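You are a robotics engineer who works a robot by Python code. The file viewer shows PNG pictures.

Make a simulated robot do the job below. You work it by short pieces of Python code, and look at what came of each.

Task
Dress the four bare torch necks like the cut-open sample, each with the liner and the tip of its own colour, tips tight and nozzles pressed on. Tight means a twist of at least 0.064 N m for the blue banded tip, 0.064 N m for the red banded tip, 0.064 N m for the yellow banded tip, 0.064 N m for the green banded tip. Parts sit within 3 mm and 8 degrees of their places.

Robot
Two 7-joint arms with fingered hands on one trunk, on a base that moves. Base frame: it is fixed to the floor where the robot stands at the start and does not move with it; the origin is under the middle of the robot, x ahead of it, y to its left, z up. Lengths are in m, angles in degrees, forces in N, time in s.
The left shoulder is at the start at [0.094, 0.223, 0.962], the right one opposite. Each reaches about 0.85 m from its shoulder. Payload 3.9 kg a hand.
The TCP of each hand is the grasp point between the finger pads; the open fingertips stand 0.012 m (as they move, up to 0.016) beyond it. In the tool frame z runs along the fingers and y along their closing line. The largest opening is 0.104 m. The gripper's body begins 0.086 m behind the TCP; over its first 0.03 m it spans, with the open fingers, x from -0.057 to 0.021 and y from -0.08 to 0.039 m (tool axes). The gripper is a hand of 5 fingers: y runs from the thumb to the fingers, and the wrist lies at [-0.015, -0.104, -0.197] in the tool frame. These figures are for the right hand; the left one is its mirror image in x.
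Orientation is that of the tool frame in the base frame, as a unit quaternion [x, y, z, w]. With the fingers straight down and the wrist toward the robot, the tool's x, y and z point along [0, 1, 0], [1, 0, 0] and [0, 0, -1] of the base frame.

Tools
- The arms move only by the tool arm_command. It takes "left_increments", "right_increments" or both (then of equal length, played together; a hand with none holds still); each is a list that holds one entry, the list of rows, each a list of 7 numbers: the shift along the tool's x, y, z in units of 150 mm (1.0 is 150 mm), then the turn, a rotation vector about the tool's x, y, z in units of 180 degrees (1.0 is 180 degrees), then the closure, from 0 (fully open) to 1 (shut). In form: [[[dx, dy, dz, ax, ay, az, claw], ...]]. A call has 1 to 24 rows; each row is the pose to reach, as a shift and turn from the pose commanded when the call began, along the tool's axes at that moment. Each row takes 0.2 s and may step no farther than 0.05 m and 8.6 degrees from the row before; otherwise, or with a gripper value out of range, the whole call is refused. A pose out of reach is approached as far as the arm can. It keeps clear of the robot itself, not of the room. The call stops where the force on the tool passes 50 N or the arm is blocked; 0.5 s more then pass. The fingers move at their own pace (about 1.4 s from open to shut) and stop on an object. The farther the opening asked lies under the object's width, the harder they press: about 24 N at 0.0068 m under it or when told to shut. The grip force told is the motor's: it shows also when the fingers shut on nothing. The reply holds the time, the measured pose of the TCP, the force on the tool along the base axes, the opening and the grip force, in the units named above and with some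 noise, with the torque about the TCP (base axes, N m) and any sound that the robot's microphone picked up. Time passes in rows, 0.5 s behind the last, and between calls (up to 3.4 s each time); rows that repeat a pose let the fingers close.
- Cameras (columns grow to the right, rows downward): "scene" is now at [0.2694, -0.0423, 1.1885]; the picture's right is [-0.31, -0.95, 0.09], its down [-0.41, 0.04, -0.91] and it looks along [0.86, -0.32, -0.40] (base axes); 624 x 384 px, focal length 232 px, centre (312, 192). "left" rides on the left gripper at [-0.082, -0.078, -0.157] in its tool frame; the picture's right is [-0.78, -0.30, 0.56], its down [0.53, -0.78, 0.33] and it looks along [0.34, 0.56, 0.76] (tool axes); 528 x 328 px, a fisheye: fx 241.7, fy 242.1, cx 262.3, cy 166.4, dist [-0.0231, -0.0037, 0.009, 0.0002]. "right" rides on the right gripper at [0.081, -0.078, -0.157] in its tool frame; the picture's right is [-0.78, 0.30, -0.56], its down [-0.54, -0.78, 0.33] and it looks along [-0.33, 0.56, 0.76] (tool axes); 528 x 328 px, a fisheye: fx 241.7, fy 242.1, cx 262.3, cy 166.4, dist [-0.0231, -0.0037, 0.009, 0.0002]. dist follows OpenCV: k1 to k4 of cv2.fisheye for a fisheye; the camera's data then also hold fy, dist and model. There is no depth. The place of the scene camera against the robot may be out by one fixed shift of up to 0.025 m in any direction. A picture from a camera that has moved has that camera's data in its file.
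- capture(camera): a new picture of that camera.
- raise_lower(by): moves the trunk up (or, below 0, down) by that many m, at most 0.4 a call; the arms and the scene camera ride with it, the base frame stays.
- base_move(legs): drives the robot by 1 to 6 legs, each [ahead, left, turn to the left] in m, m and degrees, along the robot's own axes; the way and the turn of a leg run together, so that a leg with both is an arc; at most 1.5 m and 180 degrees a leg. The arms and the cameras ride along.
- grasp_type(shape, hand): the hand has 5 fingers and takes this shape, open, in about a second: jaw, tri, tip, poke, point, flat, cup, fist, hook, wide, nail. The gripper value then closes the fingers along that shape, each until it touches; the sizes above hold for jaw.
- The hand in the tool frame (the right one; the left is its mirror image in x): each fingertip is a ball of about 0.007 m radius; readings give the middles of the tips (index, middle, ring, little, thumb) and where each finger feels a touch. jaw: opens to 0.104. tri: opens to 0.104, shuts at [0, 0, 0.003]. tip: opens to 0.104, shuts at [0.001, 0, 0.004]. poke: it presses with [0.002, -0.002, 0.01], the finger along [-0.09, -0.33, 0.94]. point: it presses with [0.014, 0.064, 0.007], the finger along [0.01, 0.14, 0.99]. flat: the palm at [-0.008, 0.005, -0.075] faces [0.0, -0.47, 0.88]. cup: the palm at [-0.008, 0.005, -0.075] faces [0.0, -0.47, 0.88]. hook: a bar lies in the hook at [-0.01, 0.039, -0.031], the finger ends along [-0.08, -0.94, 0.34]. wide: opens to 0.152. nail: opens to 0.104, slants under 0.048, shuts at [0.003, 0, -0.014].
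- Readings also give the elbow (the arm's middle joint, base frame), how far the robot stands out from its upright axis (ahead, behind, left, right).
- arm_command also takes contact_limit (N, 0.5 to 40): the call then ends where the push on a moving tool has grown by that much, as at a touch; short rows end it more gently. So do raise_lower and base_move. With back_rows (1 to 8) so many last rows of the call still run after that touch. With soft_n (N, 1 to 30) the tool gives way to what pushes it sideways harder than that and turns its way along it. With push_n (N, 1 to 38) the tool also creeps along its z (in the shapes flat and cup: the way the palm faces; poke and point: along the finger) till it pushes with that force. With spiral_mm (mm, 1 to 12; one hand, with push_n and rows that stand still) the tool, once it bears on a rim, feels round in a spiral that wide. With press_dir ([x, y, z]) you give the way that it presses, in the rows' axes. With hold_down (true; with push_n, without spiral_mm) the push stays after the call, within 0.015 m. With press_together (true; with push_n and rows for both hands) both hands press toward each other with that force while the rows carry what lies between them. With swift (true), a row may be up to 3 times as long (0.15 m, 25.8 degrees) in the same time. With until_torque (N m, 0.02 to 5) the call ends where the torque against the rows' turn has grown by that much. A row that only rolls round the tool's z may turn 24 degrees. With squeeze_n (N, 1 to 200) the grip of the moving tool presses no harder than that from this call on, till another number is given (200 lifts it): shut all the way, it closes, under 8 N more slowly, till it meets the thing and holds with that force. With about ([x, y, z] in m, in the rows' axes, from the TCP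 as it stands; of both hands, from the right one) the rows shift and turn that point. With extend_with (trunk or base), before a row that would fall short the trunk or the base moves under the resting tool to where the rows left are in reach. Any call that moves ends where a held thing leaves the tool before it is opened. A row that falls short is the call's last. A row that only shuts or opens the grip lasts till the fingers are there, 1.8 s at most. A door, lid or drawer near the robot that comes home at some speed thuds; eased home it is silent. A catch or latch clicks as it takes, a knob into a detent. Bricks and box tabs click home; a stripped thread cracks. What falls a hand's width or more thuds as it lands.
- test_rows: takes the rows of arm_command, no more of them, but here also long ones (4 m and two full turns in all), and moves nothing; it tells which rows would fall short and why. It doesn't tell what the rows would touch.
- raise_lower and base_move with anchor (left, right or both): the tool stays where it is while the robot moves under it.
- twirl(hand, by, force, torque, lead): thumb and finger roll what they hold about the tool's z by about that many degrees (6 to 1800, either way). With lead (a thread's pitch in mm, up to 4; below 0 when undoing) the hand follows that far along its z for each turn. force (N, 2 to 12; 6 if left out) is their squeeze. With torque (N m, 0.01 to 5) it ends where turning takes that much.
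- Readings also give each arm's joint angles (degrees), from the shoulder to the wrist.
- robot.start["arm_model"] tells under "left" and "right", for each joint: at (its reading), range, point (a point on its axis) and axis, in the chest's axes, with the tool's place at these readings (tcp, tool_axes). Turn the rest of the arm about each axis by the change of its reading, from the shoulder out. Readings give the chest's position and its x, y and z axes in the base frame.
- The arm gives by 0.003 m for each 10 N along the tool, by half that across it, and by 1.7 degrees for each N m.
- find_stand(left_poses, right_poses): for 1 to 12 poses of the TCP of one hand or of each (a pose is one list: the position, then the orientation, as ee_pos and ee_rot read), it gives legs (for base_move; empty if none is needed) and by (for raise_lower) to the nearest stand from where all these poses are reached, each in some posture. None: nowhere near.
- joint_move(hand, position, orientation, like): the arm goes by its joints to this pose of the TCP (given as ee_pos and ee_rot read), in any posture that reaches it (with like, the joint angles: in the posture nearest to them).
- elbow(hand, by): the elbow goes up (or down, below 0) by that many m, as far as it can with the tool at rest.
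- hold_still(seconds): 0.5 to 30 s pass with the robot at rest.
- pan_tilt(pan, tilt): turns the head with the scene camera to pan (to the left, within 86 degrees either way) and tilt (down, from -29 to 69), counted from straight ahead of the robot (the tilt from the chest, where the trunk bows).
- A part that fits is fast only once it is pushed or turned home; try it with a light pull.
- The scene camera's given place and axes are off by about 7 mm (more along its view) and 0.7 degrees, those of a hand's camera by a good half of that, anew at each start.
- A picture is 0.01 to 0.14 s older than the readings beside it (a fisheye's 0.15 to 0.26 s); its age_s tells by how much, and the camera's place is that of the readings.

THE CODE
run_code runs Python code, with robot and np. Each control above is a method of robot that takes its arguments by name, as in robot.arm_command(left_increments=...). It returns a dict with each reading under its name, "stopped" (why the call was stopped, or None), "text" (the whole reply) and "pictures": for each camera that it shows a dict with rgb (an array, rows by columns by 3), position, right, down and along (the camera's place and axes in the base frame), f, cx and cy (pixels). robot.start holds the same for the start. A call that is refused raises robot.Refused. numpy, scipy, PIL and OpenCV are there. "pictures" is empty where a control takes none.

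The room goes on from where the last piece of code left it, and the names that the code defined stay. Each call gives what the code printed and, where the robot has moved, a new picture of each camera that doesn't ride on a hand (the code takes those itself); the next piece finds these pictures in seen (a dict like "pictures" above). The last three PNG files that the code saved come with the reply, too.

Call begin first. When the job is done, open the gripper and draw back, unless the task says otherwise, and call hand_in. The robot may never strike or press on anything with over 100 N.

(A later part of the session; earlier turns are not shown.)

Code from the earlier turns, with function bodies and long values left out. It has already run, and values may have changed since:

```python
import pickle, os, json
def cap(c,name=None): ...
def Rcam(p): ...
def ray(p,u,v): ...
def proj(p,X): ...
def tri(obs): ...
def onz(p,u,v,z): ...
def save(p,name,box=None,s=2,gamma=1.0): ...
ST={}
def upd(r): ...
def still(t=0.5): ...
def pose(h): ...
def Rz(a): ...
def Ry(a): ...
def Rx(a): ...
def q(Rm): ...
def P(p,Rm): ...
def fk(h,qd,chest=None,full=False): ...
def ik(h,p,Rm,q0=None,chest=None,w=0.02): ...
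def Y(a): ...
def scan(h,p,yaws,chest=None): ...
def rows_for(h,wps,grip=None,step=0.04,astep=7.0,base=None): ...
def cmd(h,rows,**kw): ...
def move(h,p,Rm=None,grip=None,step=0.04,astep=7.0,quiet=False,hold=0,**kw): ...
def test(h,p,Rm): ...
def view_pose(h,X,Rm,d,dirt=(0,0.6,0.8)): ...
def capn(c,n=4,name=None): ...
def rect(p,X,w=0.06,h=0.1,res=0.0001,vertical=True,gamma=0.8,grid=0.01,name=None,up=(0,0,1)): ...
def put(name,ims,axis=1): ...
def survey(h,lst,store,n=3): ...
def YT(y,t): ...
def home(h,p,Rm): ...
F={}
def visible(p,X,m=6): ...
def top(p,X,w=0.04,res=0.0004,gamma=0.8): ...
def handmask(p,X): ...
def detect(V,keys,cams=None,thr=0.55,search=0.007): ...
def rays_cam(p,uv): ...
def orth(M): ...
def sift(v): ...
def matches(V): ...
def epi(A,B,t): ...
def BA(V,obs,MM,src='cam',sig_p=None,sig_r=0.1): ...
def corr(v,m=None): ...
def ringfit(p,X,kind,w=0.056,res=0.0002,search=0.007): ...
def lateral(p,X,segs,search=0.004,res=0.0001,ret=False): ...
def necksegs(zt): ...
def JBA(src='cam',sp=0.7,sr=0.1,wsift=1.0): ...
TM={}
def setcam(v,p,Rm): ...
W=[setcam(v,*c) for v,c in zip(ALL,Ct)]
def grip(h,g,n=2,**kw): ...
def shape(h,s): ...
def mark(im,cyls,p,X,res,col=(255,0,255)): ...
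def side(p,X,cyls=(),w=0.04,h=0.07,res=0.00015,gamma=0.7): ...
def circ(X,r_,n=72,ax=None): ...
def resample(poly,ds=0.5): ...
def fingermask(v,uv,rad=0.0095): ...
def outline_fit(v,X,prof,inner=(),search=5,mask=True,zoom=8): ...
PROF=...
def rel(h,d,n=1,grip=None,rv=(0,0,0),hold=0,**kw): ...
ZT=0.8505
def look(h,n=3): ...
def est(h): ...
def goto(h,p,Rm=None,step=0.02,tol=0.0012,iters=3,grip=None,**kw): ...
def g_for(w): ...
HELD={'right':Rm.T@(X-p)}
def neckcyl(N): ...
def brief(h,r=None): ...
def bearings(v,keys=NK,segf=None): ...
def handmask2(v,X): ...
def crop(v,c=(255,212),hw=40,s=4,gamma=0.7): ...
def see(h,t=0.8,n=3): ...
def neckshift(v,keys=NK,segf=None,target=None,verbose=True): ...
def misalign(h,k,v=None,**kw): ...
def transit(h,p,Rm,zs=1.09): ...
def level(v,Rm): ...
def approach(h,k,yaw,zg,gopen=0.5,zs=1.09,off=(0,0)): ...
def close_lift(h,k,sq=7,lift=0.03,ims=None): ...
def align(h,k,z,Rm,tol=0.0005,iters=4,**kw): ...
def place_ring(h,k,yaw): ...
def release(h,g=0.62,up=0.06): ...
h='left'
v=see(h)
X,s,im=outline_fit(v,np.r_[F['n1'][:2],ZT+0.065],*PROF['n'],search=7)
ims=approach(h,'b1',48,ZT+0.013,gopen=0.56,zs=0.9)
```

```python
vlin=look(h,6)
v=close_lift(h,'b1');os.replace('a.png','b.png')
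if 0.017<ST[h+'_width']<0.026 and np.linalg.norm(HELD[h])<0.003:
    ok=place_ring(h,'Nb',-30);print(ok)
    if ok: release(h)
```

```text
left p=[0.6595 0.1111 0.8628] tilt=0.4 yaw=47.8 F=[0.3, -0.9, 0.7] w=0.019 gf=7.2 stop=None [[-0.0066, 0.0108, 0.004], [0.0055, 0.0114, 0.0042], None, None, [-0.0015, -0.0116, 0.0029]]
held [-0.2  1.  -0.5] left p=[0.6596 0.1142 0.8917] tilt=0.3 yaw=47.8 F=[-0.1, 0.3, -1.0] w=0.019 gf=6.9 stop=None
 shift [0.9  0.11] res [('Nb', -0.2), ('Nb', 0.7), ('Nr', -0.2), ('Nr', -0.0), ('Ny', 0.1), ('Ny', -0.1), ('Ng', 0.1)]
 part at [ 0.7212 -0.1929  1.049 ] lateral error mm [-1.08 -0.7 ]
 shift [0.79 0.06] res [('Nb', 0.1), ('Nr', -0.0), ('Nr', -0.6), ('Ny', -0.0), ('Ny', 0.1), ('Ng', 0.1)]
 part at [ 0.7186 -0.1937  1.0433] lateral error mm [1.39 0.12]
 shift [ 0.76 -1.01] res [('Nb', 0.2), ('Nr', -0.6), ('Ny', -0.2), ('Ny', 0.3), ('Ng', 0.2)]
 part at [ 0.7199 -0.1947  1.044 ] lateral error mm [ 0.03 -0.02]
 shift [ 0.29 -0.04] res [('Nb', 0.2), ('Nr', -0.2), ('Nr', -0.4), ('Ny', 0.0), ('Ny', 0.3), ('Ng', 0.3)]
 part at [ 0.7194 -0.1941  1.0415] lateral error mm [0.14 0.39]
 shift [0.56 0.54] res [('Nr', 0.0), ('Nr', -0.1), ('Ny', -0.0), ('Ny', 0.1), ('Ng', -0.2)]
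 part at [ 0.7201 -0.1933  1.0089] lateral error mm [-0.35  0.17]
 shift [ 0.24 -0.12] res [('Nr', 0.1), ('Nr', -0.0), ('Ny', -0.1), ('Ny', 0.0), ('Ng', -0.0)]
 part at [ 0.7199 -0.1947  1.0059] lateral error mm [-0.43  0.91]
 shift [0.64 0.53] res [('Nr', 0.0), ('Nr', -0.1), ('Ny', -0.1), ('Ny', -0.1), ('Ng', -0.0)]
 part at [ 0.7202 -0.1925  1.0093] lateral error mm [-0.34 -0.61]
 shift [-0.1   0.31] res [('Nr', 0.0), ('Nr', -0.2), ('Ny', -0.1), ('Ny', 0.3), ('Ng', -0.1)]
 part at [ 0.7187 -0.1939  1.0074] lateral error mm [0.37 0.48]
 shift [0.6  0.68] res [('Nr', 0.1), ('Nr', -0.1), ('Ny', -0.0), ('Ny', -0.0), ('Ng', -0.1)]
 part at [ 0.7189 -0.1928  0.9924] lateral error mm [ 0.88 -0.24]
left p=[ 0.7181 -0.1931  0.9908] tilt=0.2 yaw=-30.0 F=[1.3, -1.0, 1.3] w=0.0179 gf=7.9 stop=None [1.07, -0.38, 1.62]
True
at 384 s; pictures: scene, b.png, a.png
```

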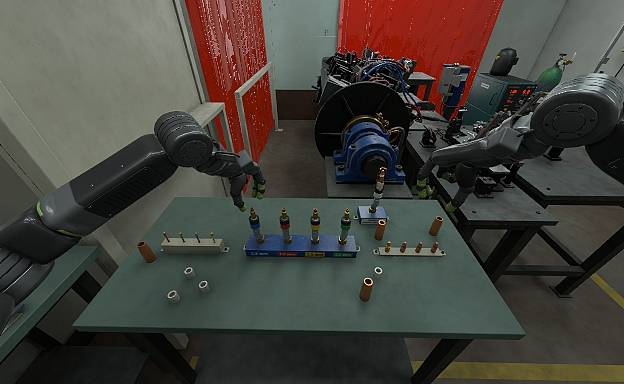

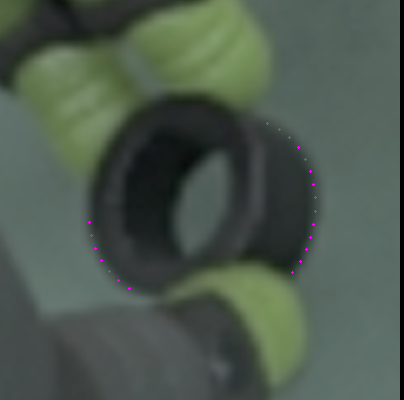

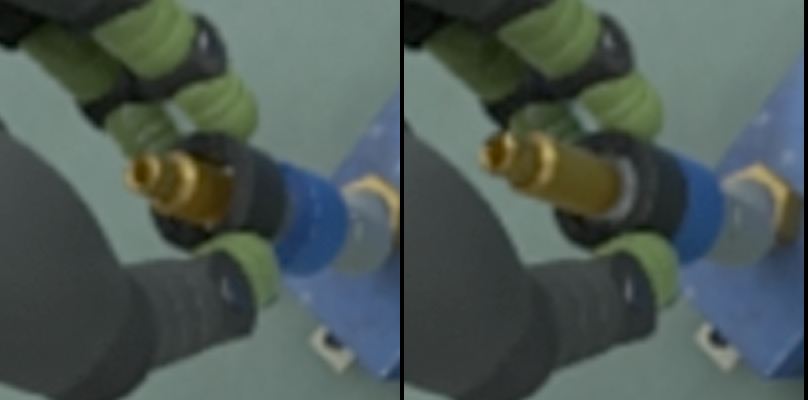

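```python
def axis_from(views,X,seg,search=0.004):
    A=[];y=[]
    for v in views:
        o,ex,s=lateral(v,X,[seg],search=search);A.append(ex[:2]);y.append(o)
    A=np.array(A);y=np.array(y);s=np.linalg.lstsq(A,y,rcond=None)[0]
    return np.r_[X[:2]+s,X[2]],((y-A@s)*1000).round(1)
for k in 'ybgr':
    X=F['L'+k].copy();X[2]=0.923
    vs=[W[22],W[13],W[15],W[23],vlin,W[7]]
    Xh,r1=axis_from(vs,X,(0.913,0.921,0.0031));Xs_,r2=axis_from(vs,X,(0.890,0.904,0.0019))
    print(k,Xh,r1,Xs_,r2);F['L'+k]=Xh
ims=[side(vlin,F['L'+k]+[0,0,-0.018],[(*F['L'+k][:2],z,r_) for z,r_ in((0.923,.003),(0.911,.003),(0.885,.002))],w=0.02,h=0.06,res=0.0001) for k in 'rgb']
put('a',ims)
def obs_pose(h,N,az,d,dz,yaw,tilt):
    Rm=YT(yaw,tilt);c=np.array(N)+[-d*np.cos(np.radians(az)),-d*np.sin(np.radians(az)),dz]
    return c-Rm@TM[h][0],Rm
transit('left',(0.72,-0.02,1.07),Y(-40),zs=1.06)
shape('right','tip');grip('right',0.9)
p_,Rm_=obs_pose('right',F['Nb'],60,0.2,0.14,35,26);print(p_,ik('right',p_,Rm_))
transit('right',p_,Rm_,zs=1.1);print(ST['right_joint angles'])
vo=see('right');s=neckshift(vo);save(vo,'b')
put('c',[side(vo,F[k]+s+[0,0,-0.03],[(*(F[k]+s)[:2],z,r_) for z,r_ in((1.0254,.004),(0.9925,.0125),(0.9795,.0125))],h=0.1,res=0.00012) for k in('Nb','Nr','Ny')]);
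```

```text
y [ 0.7459 -0.0632  0.923 ] [ 0.8  0.7  0.7 -0.1 -2.  -0.5] [ 0.744  -0.0635  0.923 ] [-0.2 -0.1  0.   0.1  0.2  0. ]
b [ 0.7499 -0.0187  0.923 ] [ 0.4  0.   0.2 -0.1 -0.6  0.1] [ 0.7496 -0.0189  0.923 ] [ 0.2 -0.   0.3  0.1 -0.4 -0.1]
g [0.7543 0.0257 0.923 ] [ 0.2  0.   0.5  0.3 -1.1  0.1] [0.7544 0.0257 0.923 ] [ 0.1  0.1  0.5  0.4 -1.1  0. ]
r [0.7597 0.0707 0.923 ] [ 0.7  0.5 -0.5  0.6 -1.2  0. ] [0.7597 0.0705 0.923 ] [ 0.6  0.5 -0.4  0.6 -1.3  0.1]
[ 0.7766 -0.353   1.0624] (array([ 70.1233,  28.2099, -60.6113,  89.1689,  55.258 , -46.2701,  16.2203]), np.float64(0.00024814770200138665), np.float64(7.281570921476177e-05), np.float64(51.209852649843114))
right p=[ 0.7787 -0.355   1.0637] tilt=26.1 yaw=35.1 F=[-0.8, -0.3, 0.6] w=0.0104 gf=0.1 stop=None err 3.2
[75.0, 30.3, -67.5, 89.3, 57.4, -42.5, 19.8]
 shift [-0.56 -0.27] res [('Nb', -0.8), ('Nr', 0.0), ('Ny', 0.2), ('Ny', -0.2)]
at 394 s; pictures: scene, a.png, b.png, c.png
```

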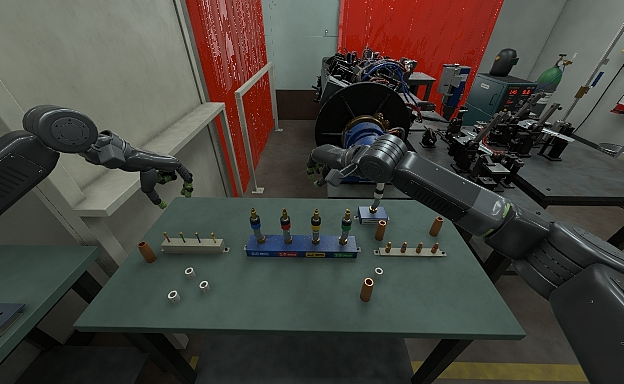

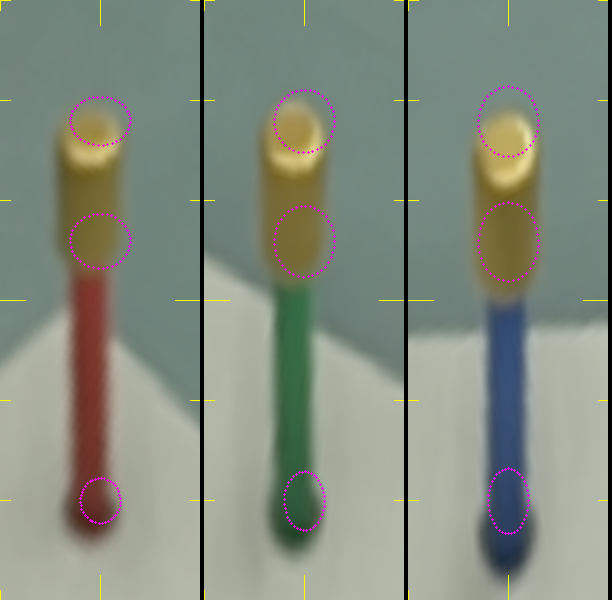

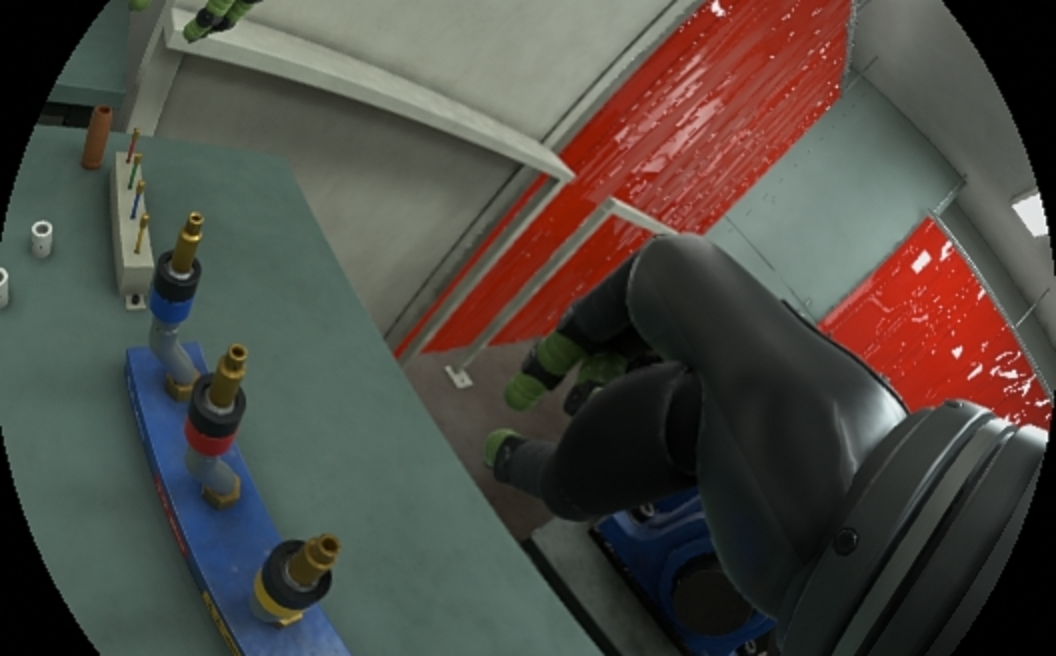

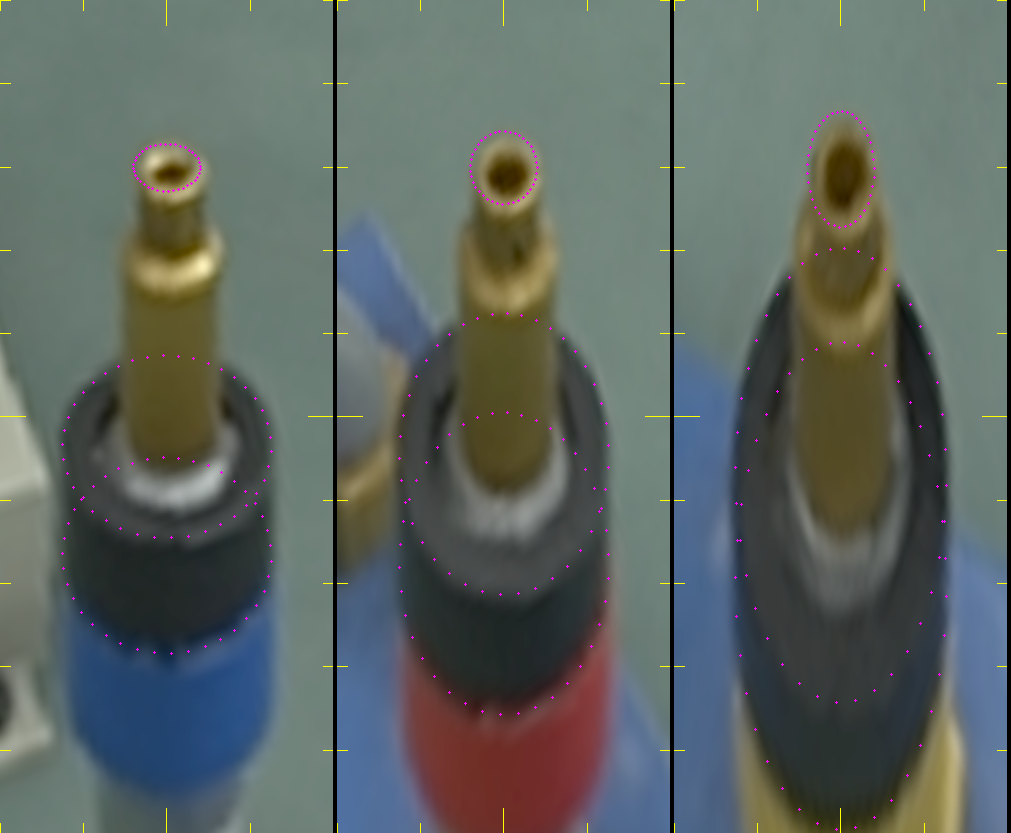

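```python
F['Ly']=np.array([0.7445,-0.0634,0.9225]);F['Lb']=np.array([0.7497,-0.0188,0.9225]);F['Lg']=np.array([0.7547,0.0258,0.9225]);F['Lr']=np.array([0.7597,0.0705,0.9225])
h='left';shape(h,'tip');grip(h,0.6)
YL=-45
transit(h,F['Lb']+[0,0,0.02],Y(YL),zs=1.0)
LPROF=([(0,0.003),(-0.012,0.0031)],[])
LK=['Ly','Lb','Lg','Lr']
def linsegs(k): return [(0.912,0.920,0.0031),(0.889,0.902,0.0019)]
def linlook(k,keys):
    v=see(h);s=neckshift(v,keys,linsegs,target=k);X,sc,im=outline_fit(v,F[k],*LPROF,search=3)
    print(' by rows',F[k]+s,'by outline',X,'tcp',v['tool'][0]);return v,F[k]+s,X,im
v,X1,X2,im=linlook('Lb',LK);save(v,'a');put('b',[im]);
```

```text
left p=[ 0.7474 -0.0167  0.9415] tilt=0.1 yaw=-45.1 F=[0.6, 0.0, 0.6] w=0.0414 gf=0.1 stop=None err 3.3
 shift [-0.65  0.97] res [('Ly', -0.1), ('Ly', 0.2), ('Lb', -0.0), ('Lb', -0.0), ('Lr', -0.1), ('Lr', -0.0)]
 by rows [ 0.7491 -0.0178  0.9225] by outline [ 0.7485 -0.018   0.9225] tcp [ 0.747  -0.0163  0.9436]
at 401 s; pictures: scene, a.png, b.png
```

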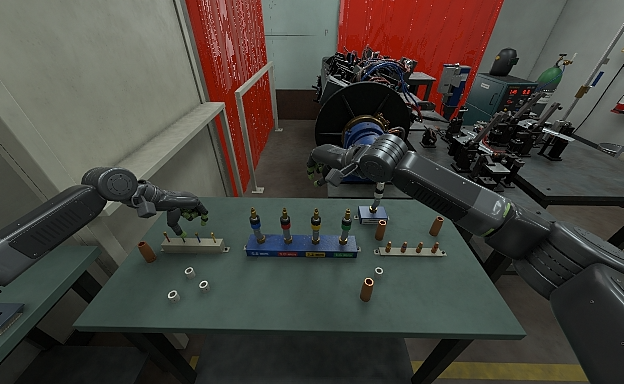

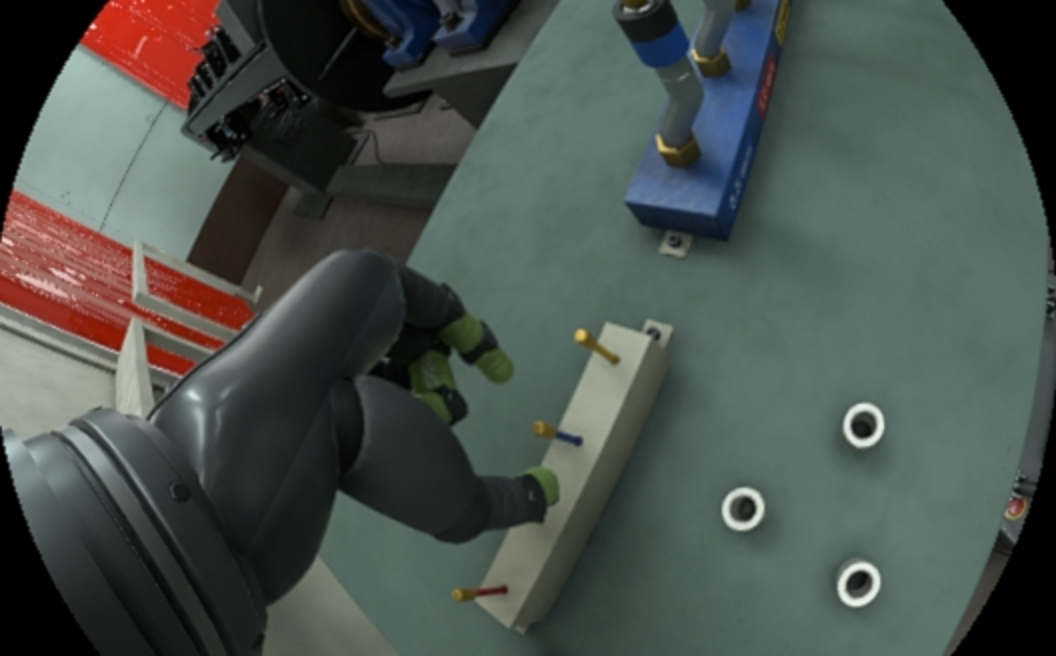

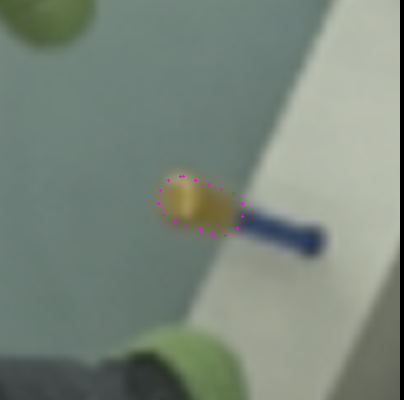

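```python
def lin_approach(k,keys,zg=0.9205):
    Rm=Y(YL);o=Rm@np.array([-0.0004,0,0])
    for it in range(5):
        v,X1,X2,im=linlook(k,keys);X=(X1+X2)/2 if len(keys)>1 else X2
        d=np.r_[X[:2],zg]-o-v['tool'][0];print('  left (tool axes)',(Rm.T@d*1000).round(1))
        if np.linalg.norm(d[:2])<0.0007 and abs(d[2])<0.0012 or it==4: break
        rv=level(v,Rm);rv=rv if np.linalg.norm(rv)>0.5 else np.zeros(3)
        r=rel(h,d,n=int(abs(d[2])/0.005)+1,rv=rv,grip=0.72,contact_limit=3)
        if r['stopped']: print(r['stopped']);break
    return v,im
v,im=lin_approach('Lb',LK)
grip(h,0.86,1);v1=see(h)
r=grip(h,1.0,3,squeeze_n=5);v2=see(h);print(brief(h),ST['left_mean force'],ST['left_fingertips'],ST.get('left_touch'))
put('a',[im,crop(v1,(268,212),33,6),crop(v2,(268,212),33,6)]);
```

```text
shift [-0.69  0.94] res [('Ly', -0.2), ('Ly', 0.1), ('Lb', 0.1), ('Lb', -0.0), ('Lr', -0.2), ('Lr', -0.0)]
 by rows [ 0.749  -0.0179  0.9225] by outline [ 0.7478 -0.0179  0.9225] tcp [ 0.747  -0.0165  0.9436]
  left (tool axes) [ 0.4  2.  23.1]
 shift [-0.65  0.07] res [('Ly', 0.1), ('Ly', 0.1), ('Lb', -0.0), ('Lb', -0.0), ('Lr', -0.1), ('Lr', -0.1)]
 by rows [ 0.7491 -0.0187  0.9225] by outline [ 0.7487 -0.0187  0.9225] tcp [ 0.7481 -0.0186  0.9203]
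  left (tool axes) [ 0.9  0.6 -0.2]
 shift [0.6  0.56] res [('Ly', 0.0), ('Ly', -0.2), ('Lb', 0.0), ('Lb', -0.1), ('Lr', 0.1), ('Lr', -0.0)]
 by rows [ 0.7503 -0.0182  0.9225] by outline [ 0.7497 -0.0183  0.9225] tcp [ 0.7508 -0.0173  0.9205]
  left (tool axes) [-0.8  0.1  0. ]
 shift [0.6  0.59] res [('Ly', 0.1), ('Ly', -0.1), ('Lb', -0.0), ('Lb', -0.0), ('Lr', 0.1), ('Lr', 0.0)]
 by rows [ 0.7503 -0.0182  0.9225] by outline [ 0.7499 -0.0183  0.9225] tcp [ 0.7508 -0.0172  0.9204]
  left (tool axes) [-0.8  0.2 -0.1]
 shift [ 0.47 -0.08] res [('Ly', 0.1), ('Ly', -0.0), ('Lb', 0.0), ('Lb', -0.1), ('Lr', 0.2), ('Lr', 0.1)]
 by rows [ 0.7502 -0.0189  0.9225] by outline [ 0.7499 -0.0188  0.9225] tcp [ 0.7496 -0.0188  0.9212]
  left (tool axes) [0.7 0.4 0.7]
left p=[ 0.7498 -0.0188  0.9205] tilt=0.2 yaw=-45.0 F=[-0.1, -0.6, 0.1] w=0.002 gf=4.8 stop=None [-0.1, -0.09, 0.17] [[-0.0006, 0.0079, 0.004], [0.0093, -0.0036, -0.0575], [0.0247, -0.0062, -0.0638], [0.0368, -0.0056, -0.0691], [0.0004, -0.0101, 0.0023]] [[0.0003, 0.0033, 0.0048], None, None, None, [0.001, -0.0036, 0.0029]]
at 413 s; pictures: scene, a.png
```

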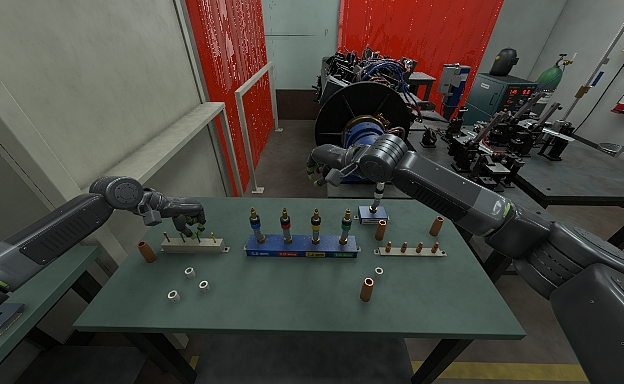

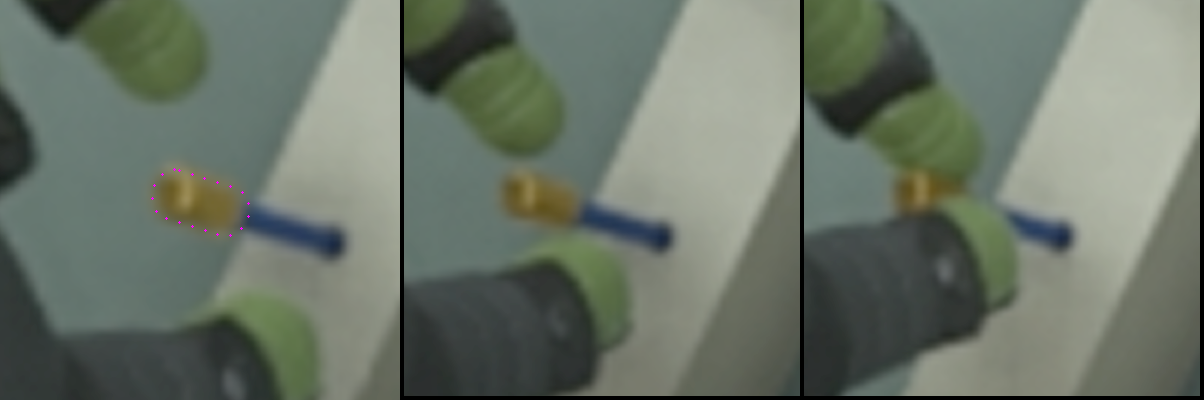

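```python
r=rel(h,(0,0,0.05),n=12,contact_limit=4);v=see(h);print(brief(h),ST.get('left_touch'))
p,Rm=v['tool']
put('a',[crop(v,(280,215),45,6),side(v,p+[0,0,-0.03],[(p[0],p[1],p[2]-0.07,.002)],w=0.03,h=0.1,res=0.00018)]);
```

```text
left p=[ 0.7486 -0.0202  0.9706] tilt=0.2 yaw=-45.0 F=[0.0, 0.6, 0.1] w=0.002 gf=4.9 stop=None [[-0.0006, 0.0025, 0.0039], None, None, None, [0.0007, -0.0043, 0.0036]]
at 416 s; pictures: scene, a.png
```

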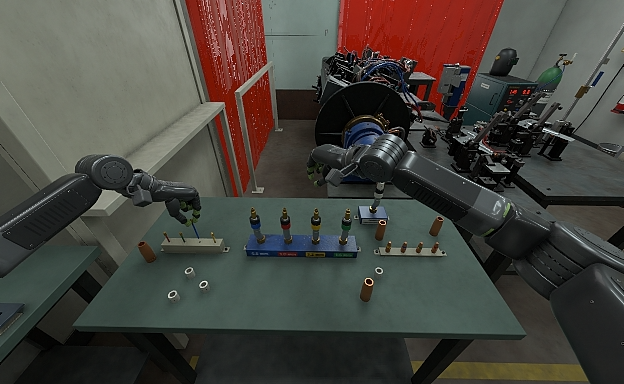

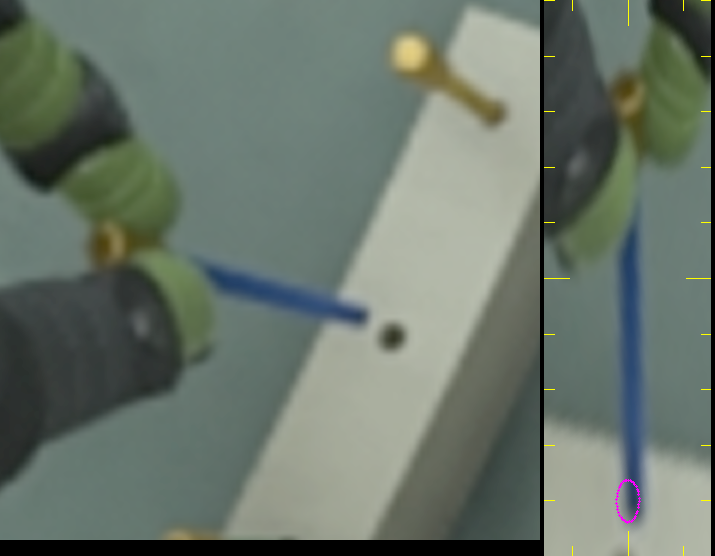

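```python
N=F['Nb']
transit(h,np.r_[N[:2],N[2]+0.07+0.012],Y(YL),zs=1.125)
def two(h,k,show=True):
    o='right' if h=='left' else 'left'
    v=see(h);w=look(o);return v,w
v,w=two(h,'Nb')
put('a',[side(x,N+[0,0,0.02],[(*N[:2],N[2],.004)],w=0.04,h=0.14,res=0.00016) for x in(v,w)]);save(w,'b');print(v['tool'][0],brief('right'))
```

```text
[ 0.7188 -0.1942  1.1067] right p=[ 0.7786 -0.3557  1.0645] tilt=25.9 yaw=35.0 F=[-0.3, 0.4, 0.3] w=0.0104 gf=0.1 stop=None
at 420 s; pictures: scene, a.png, b.png
```

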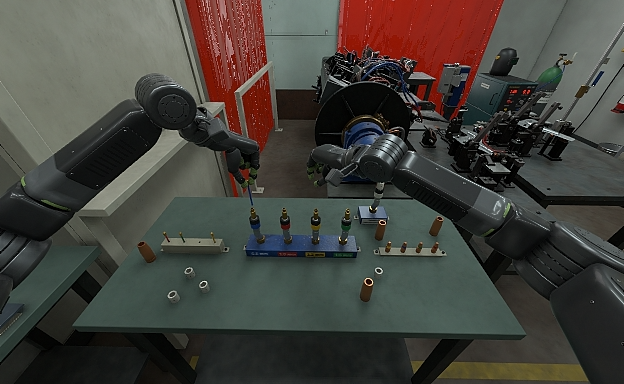

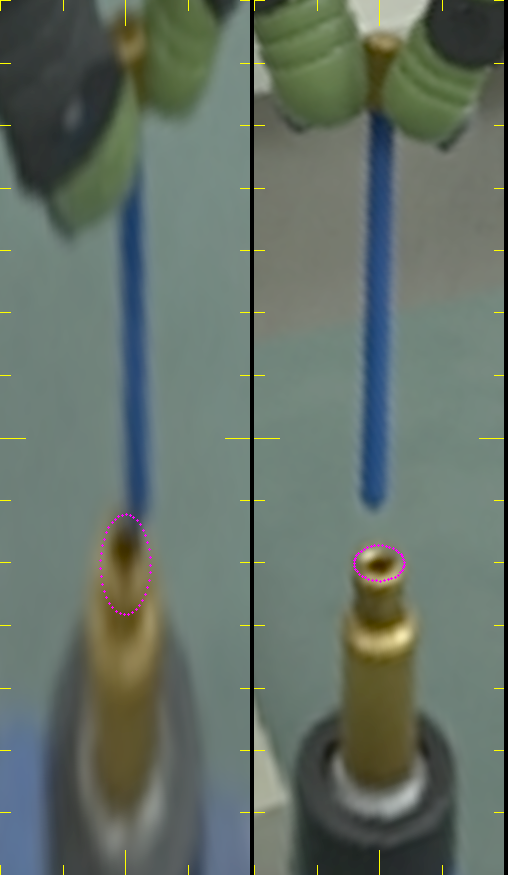

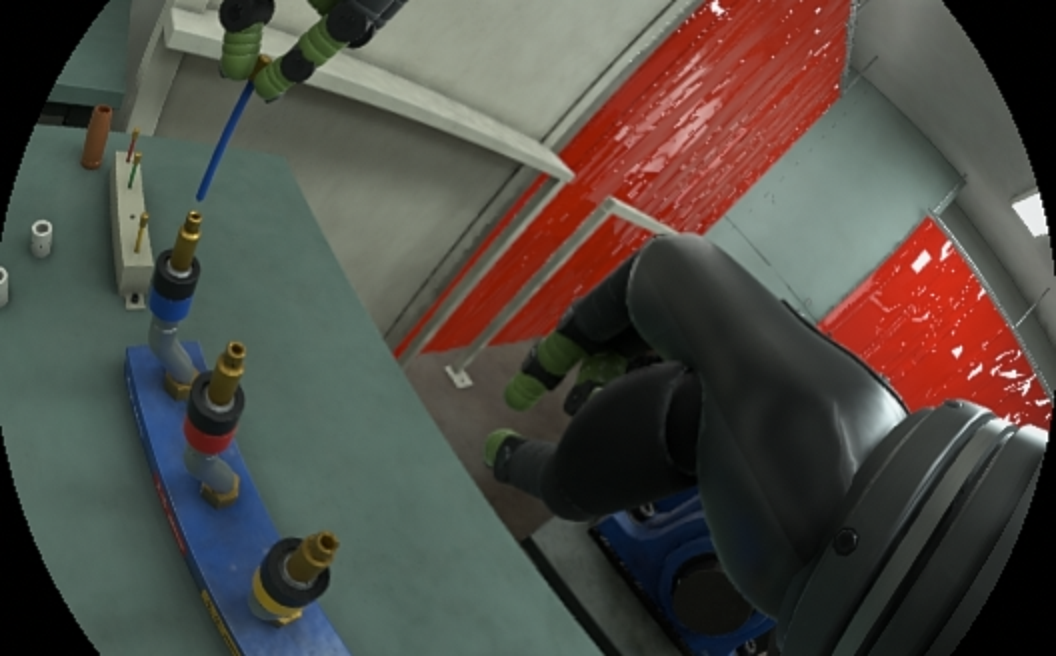

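```python
def rodfit(v,N,z0,z1,r_,zend,search=0.006,n=6):
    e=np.linspace(z0,z1,n+1);zs=[];os_=[]
    for a,b in zip(e[:-1],e[1:]):
        o,ex,s=lateral(v,N,[(a,b,r_)],search=search);zs.append((a+b)/2-zend);os_.append(o)
    zs=np.array(zs);os_=np.array(os_);w=np.ones(n)
    for it in range(8):
        c=np.polyfit(zs,os_,1,w=w);res=os_-np.polyval(c,zs);w=1/np.sqrt(1+(res/0.00015)**2)
    return c[1],c[0],ex,res
def neckoff(v,k,segs=None):
    N=F[k];return lateral(v,N,segs or [(N[2]-0.026,N[2]-0.014,0.006)],search=0.003)[0]
LL=0.072
def lin_measure(h,k,show=None):
    N=F[k];v,w=two(h,k);zt=v['tool'][0][2];zend=zt-LL;A=[];y=[];t=[]
    for x,top_ in((v,0.032),(w,0.016)):
        o,sl,ex,res=rodfit(x,N,max(zend+0.004,N[2]+(0.011 if x is v else 0.005)),zt-top_,0.0019,zend);no=neckoff(x,k)
        A.append(ex[:2]);y.append(o-no);t.append(sl);print('  ',x['cam'],'end %.2f neck %.2f slope %.1f deg'%(o*1000,no*1000,np.degrees(sl)),(res*1000).round(1))
    off=np.linalg.solve(A,y);tl=np.linalg.solve(A,t)
    print(' end off',(off*1000).round(2),'lean',np.degrees(tl).round(1),'gap %.1f'%((zend-N[2])*1000))
    ims=[side(x,N+[0,0,0.025],[],w=0.03,h=0.12,res=0.00016) for x in(v,w)]
    return off,tl,zend-N[2],ims
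def lin_fix(h,off,tl,dz,tilt=True,**kw):
    # the top leans by tl (dx/dz,dy/dz); turning by rv moves a point L below the TCP by rv x (0,0,-L)
    rv=np.array([tl[1],-tl[0],0]) if tilt else np.zeros(3)
    d=np.r_[-off,dz]-np.cross(rv,[0,0,-LL])
    return rel(h,d,n=int(abs(dz)/0.004)+1,rv=np.degrees(rv),**kw)
off,tl,gap,ims=lin_measure(h,'Nb')
lin_fix(h,off,tl,0.005-gap)
off,tl,gap,ims=lin_measure(h,'Nb')
lin_fix(h,off,tl,0.0025-gap,tilt=np.degrees(np.linalg.norm(tl))>0.8)
off,tl,gap,ims2=lin_measure(h,'Nb');put('a',ims+ims2);
```

```text
left end 2.11 neck -0.60 slope -1.6 deg [-0.  0.  0. -0.  0. -0.]
   right end -0.98 neck -0.20 slope 1.2 deg [ 0.   0.   0.  -0.1 -0.   0.1]
 end off [-2.47 -2.82] lean [2.3 1.7] gap 9.4
   left end -1.17 neck -0.10 slope 0.1 deg [-0.1  0.   0.   0.   0.  -0.1]
   right end -0.15 neck -0.20 slope 0.2 deg [ 0. -0.  0. -0. -0.  0.]
 end off [0.69 1.12] lean [ 0.3 -0.1] gap 5.1
   left end -3.56 neck 0.40 slope 4.1 deg [-0.  -0.   0.   0.   0.1 -0.1]
   right end -5.20 neck -0.20 slope 4.4 deg [ 0.1 -0.  -0.1 -0.   0.   0. ]
 end off [-3.67  3.68] lean [ 2.9 -3.9] gap 2.5
at 424 s; pictures: scene, a.png
```

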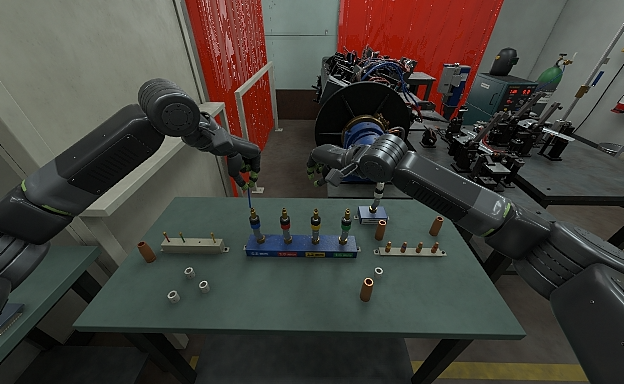

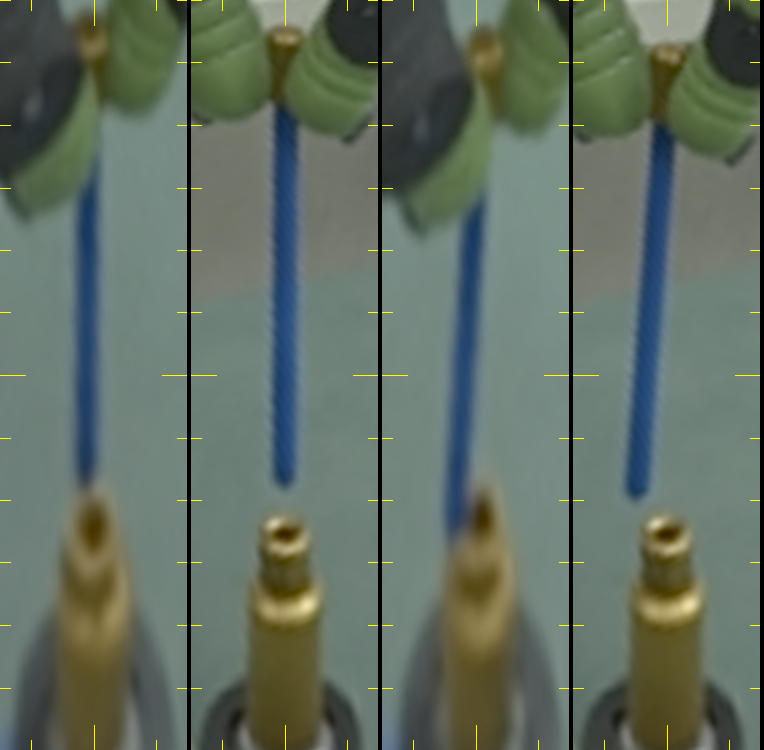

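```python
print(brief(h),ST['left_fingertips'],ST.get('left_touch'))
for i in range(2):
    still(2);off,tl,gap,ims=lin_measure(h,'Nb');print(ST['left_finger_force'],ST['left_width'],ST.get('left_touch'))
for i in range(3):
    rel(h,(0,0,0.001));off,tl,gap,ims=lin_measure(h,'Nb');print(ST['left_finger_force'],ST['left_width'],ST.get('left_touch'))
put('a',ims);
```

```text
left p=[ 0.7185 -0.1944  1.0988] tilt=3.0 yaw=-45.1 F=[1.1, 0.0, 0.7] w=0.0023 gf=4.3 stop=None [[-0.002, 0.0076, 0.0037], [0.0078, -0.0028, -0.0567], [0.025, -0.005, -0.0636], [0.0368, -0.0056, -0.0691], [-0.0006, -0.0091, 0.0024]] [[-0.0001, 0.0035, 0.0039], None, None, None, [0.0004, -0.0026, 0.0034]]
   left end -2.29 neck 0.30 slope 2.5 deg [ 0. -0. -0.  0.  0. -0.]
   right end -4.10 neck -0.20 slope 2.9 deg [-0.  0.  0. -0.  0. -0.]
 end off [-3.16  2.34] lean [ 2.  -2.3] gap 2.6
5.2 0.0033 [[0.0002, 0.003, 0.0046], None, None, None, [0.0003, -0.0026, 0.0028]]
   left end -2.22 neck -0.80 slope 2.3 deg [-0.  -0.   0.1  0.   0.  -0.1]
   right end -4.03 neck -0.10 slope 2.9 deg [ 0. -0.  0. -0. -0.  0.]
 end off [-3.88  1.11] lean [ 2.1 -2.1] gap 2.6
4.4 0.0033 [[0.0003, 0.0029, 0.0043], None, None, None, [0.0007, -0.0035, 0.0026]]
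   left end -3.10 neck -0.10 slope 2.5 deg [-0.  -0.1  0.1  0.1  0.  -0.1]
   right end -3.98 neck -0.20 slope 2.8 deg [-0.  0.  0. -0. -0.  0.]
 end off [-2.77  2.8 ] lean [ 1.9 -2.3] gap 3.9
5.0 0.0033 [[0.0005, 0.003, 0.0038], None, None, None, [0.0014, -0.0025, 0.0028]]
   left end -2.52 neck -0.60 slope 2.7 deg [ 0.  -0.1 -0.   0.1  0.1 -0.1]
   right end -3.48 neck -0.10 slope 2.8 deg [-0.  0.  0. -0. -0.  0.]
 end off [-2.93  1.69] lean [ 1.8 -2.5] gap 4.9
5.1 0.0033 [[0.0002, 0.0039, 0.0043], None, None, None, [0.0013, -0.002, 0.0032]]
   left end -2.84 neck -0.10 slope 2.4 deg [ 0.1 -0.1 -0.1  0.   0.1 -0. ]
   right end -3.48 neck -0.10 slope 2.8 deg [-0.  0.  0. -0. -0.  0.]
 end off [-2.45  2.56] lean [ 2.  -2.3] gap 5.3
4.8 0.0033 [[-0.0004, 0.0032, 0.0038], None, None, None, [0.0011, -0.0031, 0.0031]]
at 434 s; pictures: scene, a.png
```

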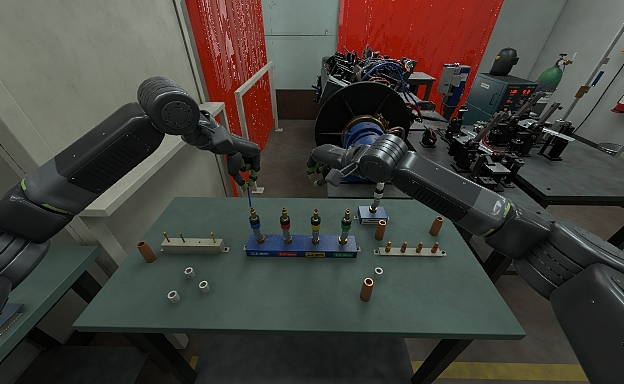

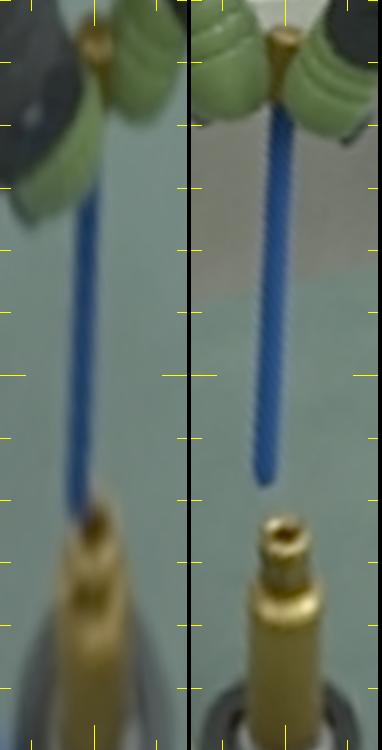

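```python
def lin_measure(h,k,show=None):
    N=F[k];v,w=two(h,k);zt=v['tool'][0][2];zend=zt-LL;A=[];y=[];t=[]
    for x,top_ in((v,0.032),(w,0.016)):
        z0=max(zend+0.004,N[2]+(0.011 if x is v else 0.005))
        o,sl,ex,res=rodfit(x,N,z0,max(zt-top_,z0+0.006),0.0019,max(zend,N[2]));no=neckoff(x,k)
        if x is v: no=neckshift(v,target=k,verbose=False)@ex
        A.append(ex[:2]);y.append(o-no);t.append(sl)
        if np.abs(res).max()>0.0004: print('   poor fit',x['cam'],(res*1000).round(1))
    off=np.linalg.solve(A,y);tl=np.linalg.solve(A,t)
    print(' end off',(off*1000).round(2),'seen',(np.array(y)*1000).round(2),'lean',np.degrees(tl).round(1),'gap %.1f'%((zend-N[2])*1000),'w',ST[h+'_width'],ST[h+'_finger_force'])
    ims=[side(x,N+[0,0,0.025],[],w=0.03,h=0.12,res=0.00016) for x in(v,w)]
    return off,tl,zend-N[2],ims
def lin_center(h,k,iters=7):
    for it in range(iters):
        off,tl,gap,ims=lin_measure(h,k)
        e=np.linalg.norm(off);le=np.degrees(np.linalg.norm(tl))
        if e<0.0007 and le<2 and gap<0.0035: return True,ims
        want=0.002 if e<0.002 and le<2 else 0.004
        lin_fix(h,off,tl,want-gap if abs(want-gap)>0.0007 else 0,tilt=le>1.5)
    return False,ims
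ok,ims=lin_center(h,'Nb')
if ok:
    r=rel(h,(0,0,-0.012),n=8,contact_limit=2);print(brief(h))
    off,tl,gap,ims2=lin_measure(h,'Nb');ims+=ims2
put('a',ims);
```

```text
end off [-2.29  2.69] seen [-2.86 -3.32] lean [ 1.8 -2.4] gap 5.3 w 0.0033 4.9
 end off [-0.48 -0.41] seen [ 0.4  -0.22] lean [-0.1  0.7] gap 3.3 w 0.0033 4.6
left p=[ 0.7193 -0.194   1.0903] tilt=4.0 yaw=-45.0 F=[-0.3, -0.2, -0.8] w=0.0033 gf=5.0 stop=None
 end off [ 0.28 -0.42] seen [0.43 0.45] lean [0.4 1. ] gap -7.1 w 0.0033 5.1
at 439 s; pictures: scene, a.png
```

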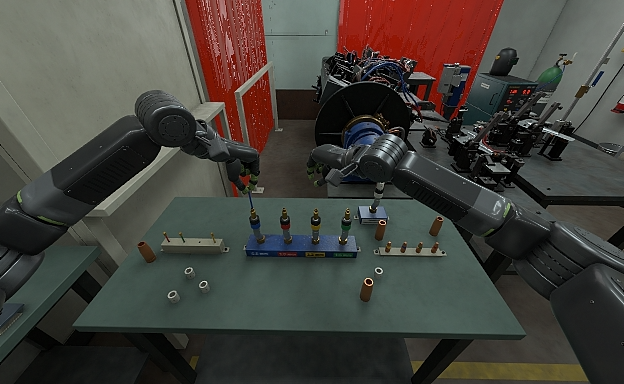

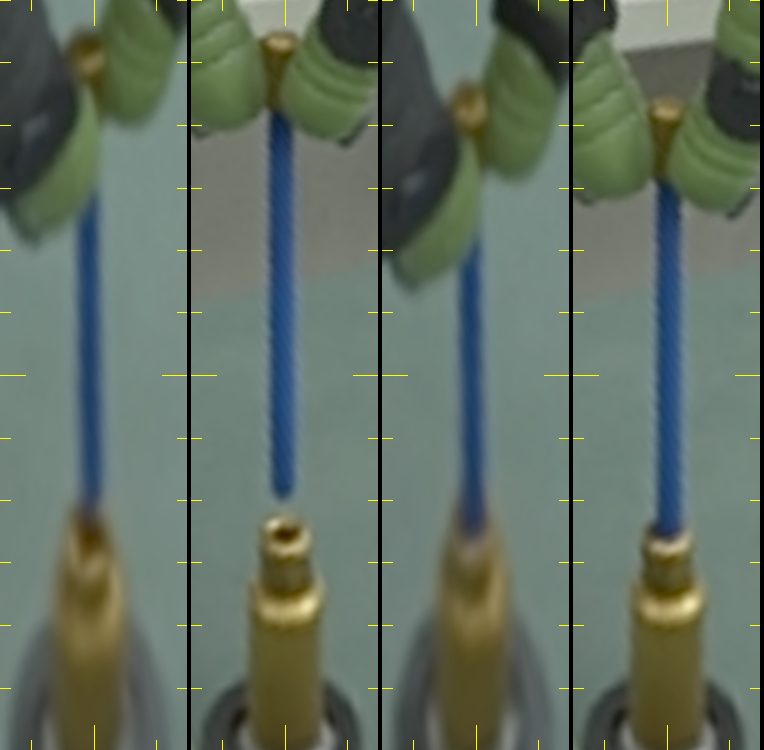

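```python
def lin_feed(h,k,off,tl,gap):
    N=F[k];ims=[]
    for it in range(6):
        zt=N[2]+gap+LL;left=zt-(N[2]+0.0115)
        if left<0.002: break
        top_off=off+tl*(zt-N[2]) if zt-N[2]>0.045 else np.zeros(2)
        c=-np.clip(top_off,-0.0012,0.0012)*0.7
        dz=min(0.02,left)
        r=rel(h,np.r_[c,-dz],n=int(dz/0.002)+1,contact_limit=2.5)
        print(brief(h)[:140])
        if zt-dz-N[2]>0.045: off,tl,gap,im=lin_measure(h,k)
        else:
            v,w=two(h,k);gap=v['tool'][0][2]-LL-N[2];im=[side(x,N+[0,0,0.025],[],w=0.03,h=0.12,res=0.00016) for x in(v,w)];print('  mean F',ST[h+'_mean force'])
        ims.append(im[1])
        if r['stopped']: break
    return ims
ims=lin_feed(h,'Nb',off,tl,-0.0071);put('a',ims);
```

```text
left p=[ 0.7188 -0.1942  1.0678] tilt=4.0 yaw=-45.1 F=[-1.5, 0.3, 0.0] w=0.0033 gf=5.5 stop=None
  mean F [-0.01, 0.32, -0.08]
left p=[ 0.718  -0.1944  1.047 ] tilt=3.8 yaw=-45.1 F=[0.4, -0.4, -0.4] w=0.0033 gf=5.1 stop=None
  mean F [-0.1, 0.01, -0.06]
left p=[ 0.7195 -0.1939  1.0371] tilt=4.1 yaw=-45.0 F=[0.9, -0.6, 0.7] w=0.0033 gf=5.1 stop=None
  mean F [-0.27, -1.36, 0.35]
at 448 s; pictures: scene, a.png
```

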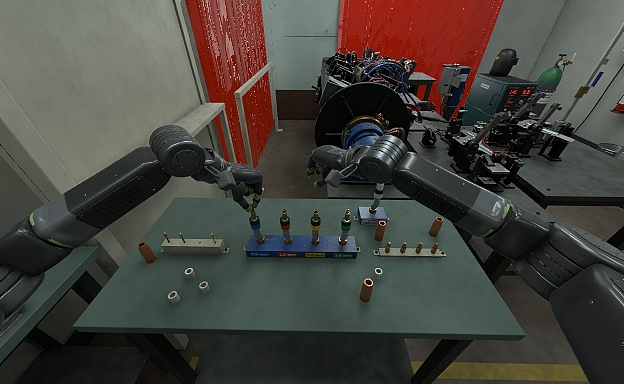

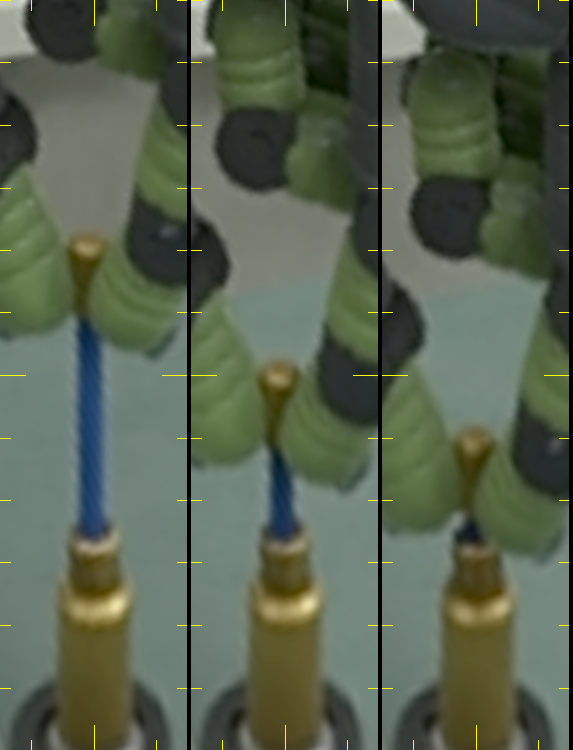

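```python
r=rel(h,(0,0,-0.0015),n=2,contact_limit=2.5);print(brief(h)[:130])
grip(h,0.75,2);rel(h,(0,0,0.045),n=4)
v,w=two(h,'Nb');N=F['Nb']
put('a',[side(x,N+[0,0,0.0],[],w=0.03,h=0.07,res=0.0001) for x in(v,w)]);
```

```text
left p=[ 0.718  -0.1932  1.0373] tilt=4.1 yaw=-45.0 F=[1.4, -1.9, 0.1] w=0.0033 gf=4.9 stop=None
at 453 s; pictures: scene, a.png
```

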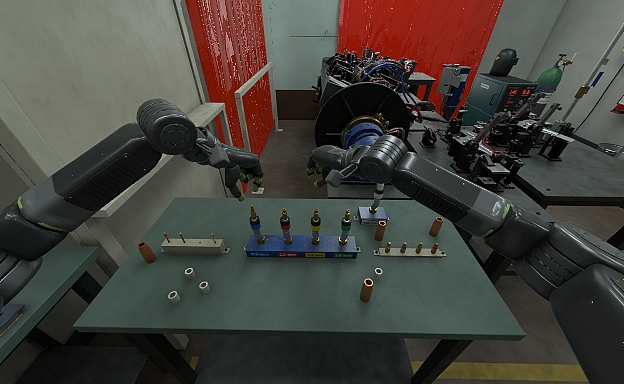

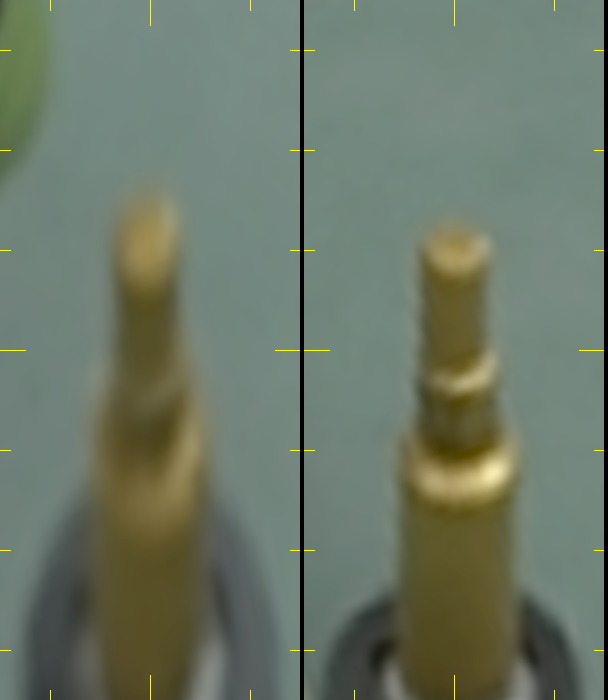

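```python
def observer(k,az=60):
    p_,Rm_=obs_pose('right',F[k],az,0.2,0.145,35,26)
    p0=pose('right')[0]
    transit('right',p_,Rm_,zs=1.085);print(brief('right'),ST['right_joint angles'])
def lin_pick(k,keys,yaw):
    global YL
    YL=yaw;h='left';grip(h,0.62)
    transit(h,F[k]+[0,0,0.022],Y(YL),zs=1.07)
    v,im=lin_approach(k,keys)
    grip(h,0.86,1);r=grip(h,1.0,3,squeeze_n=5);v2=see(h);print(brief(h),ST['left_mean force'],ST.get('left_touch'))
    if not(ST['left_touch'][0] and ST['left_touch'][4]): put('a',[im,crop(v2,(268,212),33,6)]);return False
    r=rel(h,(0,0,0.05),n=12,contact_limit=4);v=see(h);print(brief(h),ST.get('left_touch'))
    put('a',[im,crop(v2,(268,212),33,6),crop(v,(285,218),40,5)]);YL=-45;return True
observer('Nr')
print(lin_pick('Lr',['Ly','Lg','Lr'],-15))
```

```text
right p=[ 0.7669 -0.4317  1.0676] tilt=26.4 yaw=34.6 F=[0.5, 0.1, -0.4] w=0.0104 gf=0.0 stop=None [74.3, 41.1, -66.2, 92.6, 67.5, -40.0, 10.7]
left p=[0.7585 0.0651 0.944 ] tilt=0.3 yaw=-15.1 F=[0.0, -0.1, 0.5] w=0.0404 gf=0.1 stop=None err 5.6
 shift [-0.84  0.1 ] res [('Ly', 0.8), ('Ly', -0.0), ('Lg', -0.2), ('Lg', -0.1), ('Lr', 0.0), ('Lr', 0.0)]
 by rows [0.7589 0.0706 0.9225] by outline [0.7586 0.0705 0.9225] tcp [0.7582 0.0652 0.9446]
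  left (tool axes) [ 5.7 -0.9 24.1]
 shift [-0.83  1.11] res [('Ly', 0.7), ('Ly', -0.1), ('Lg', -0.3), ('Lg', -0.1), ('Lr', -0.0), ('Lr', 0.1)]
 by rows [0.7589 0.0716 0.9225] by outline [0.7583 0.0713 0.9225] tcp [0.7599 0.0724 0.9209]
  left (tool axes) [-0.8 -1.   0.4]
 shift [-0.69  1.08] res [('Ly', 0.6), ('Ly', -0.1), ('Lg', -0.2), ('Lg', -0.1), ('Lr', -0.1), ('Lr', 0.2)]
 by rows [0.759  0.0716 0.9225] by outline [0.7587 0.0716 0.9225] tcp [0.759  0.0725 0.9209]
  left (tool axes) [-0.5  0.1  0.4]
left p=[0.7588 0.0713 0.9193] tilt=0.3 yaw=-15.1 F=[0.3, -1.4, -0.1] w=0.0007 gf=4.6 stop=None [0.31, -0.04, -0.15] [[-0.0013, 0.0026, 0.0034], None, None, None, [-0.001, -0.0027, 0.0033]]
left p=[0.7595 0.0712 0.9699] tilt=0.3 yaw=-15.1 F=[-0.2, -0.4, -0.7] w=0.0 gf=5.1 stop=None [[-0.0018, 0.0045, 0.0045], None, None, None, [-0.0011, -0.0028, 0.0042]]
True
at 471 s; pictures: scene, a.png
```

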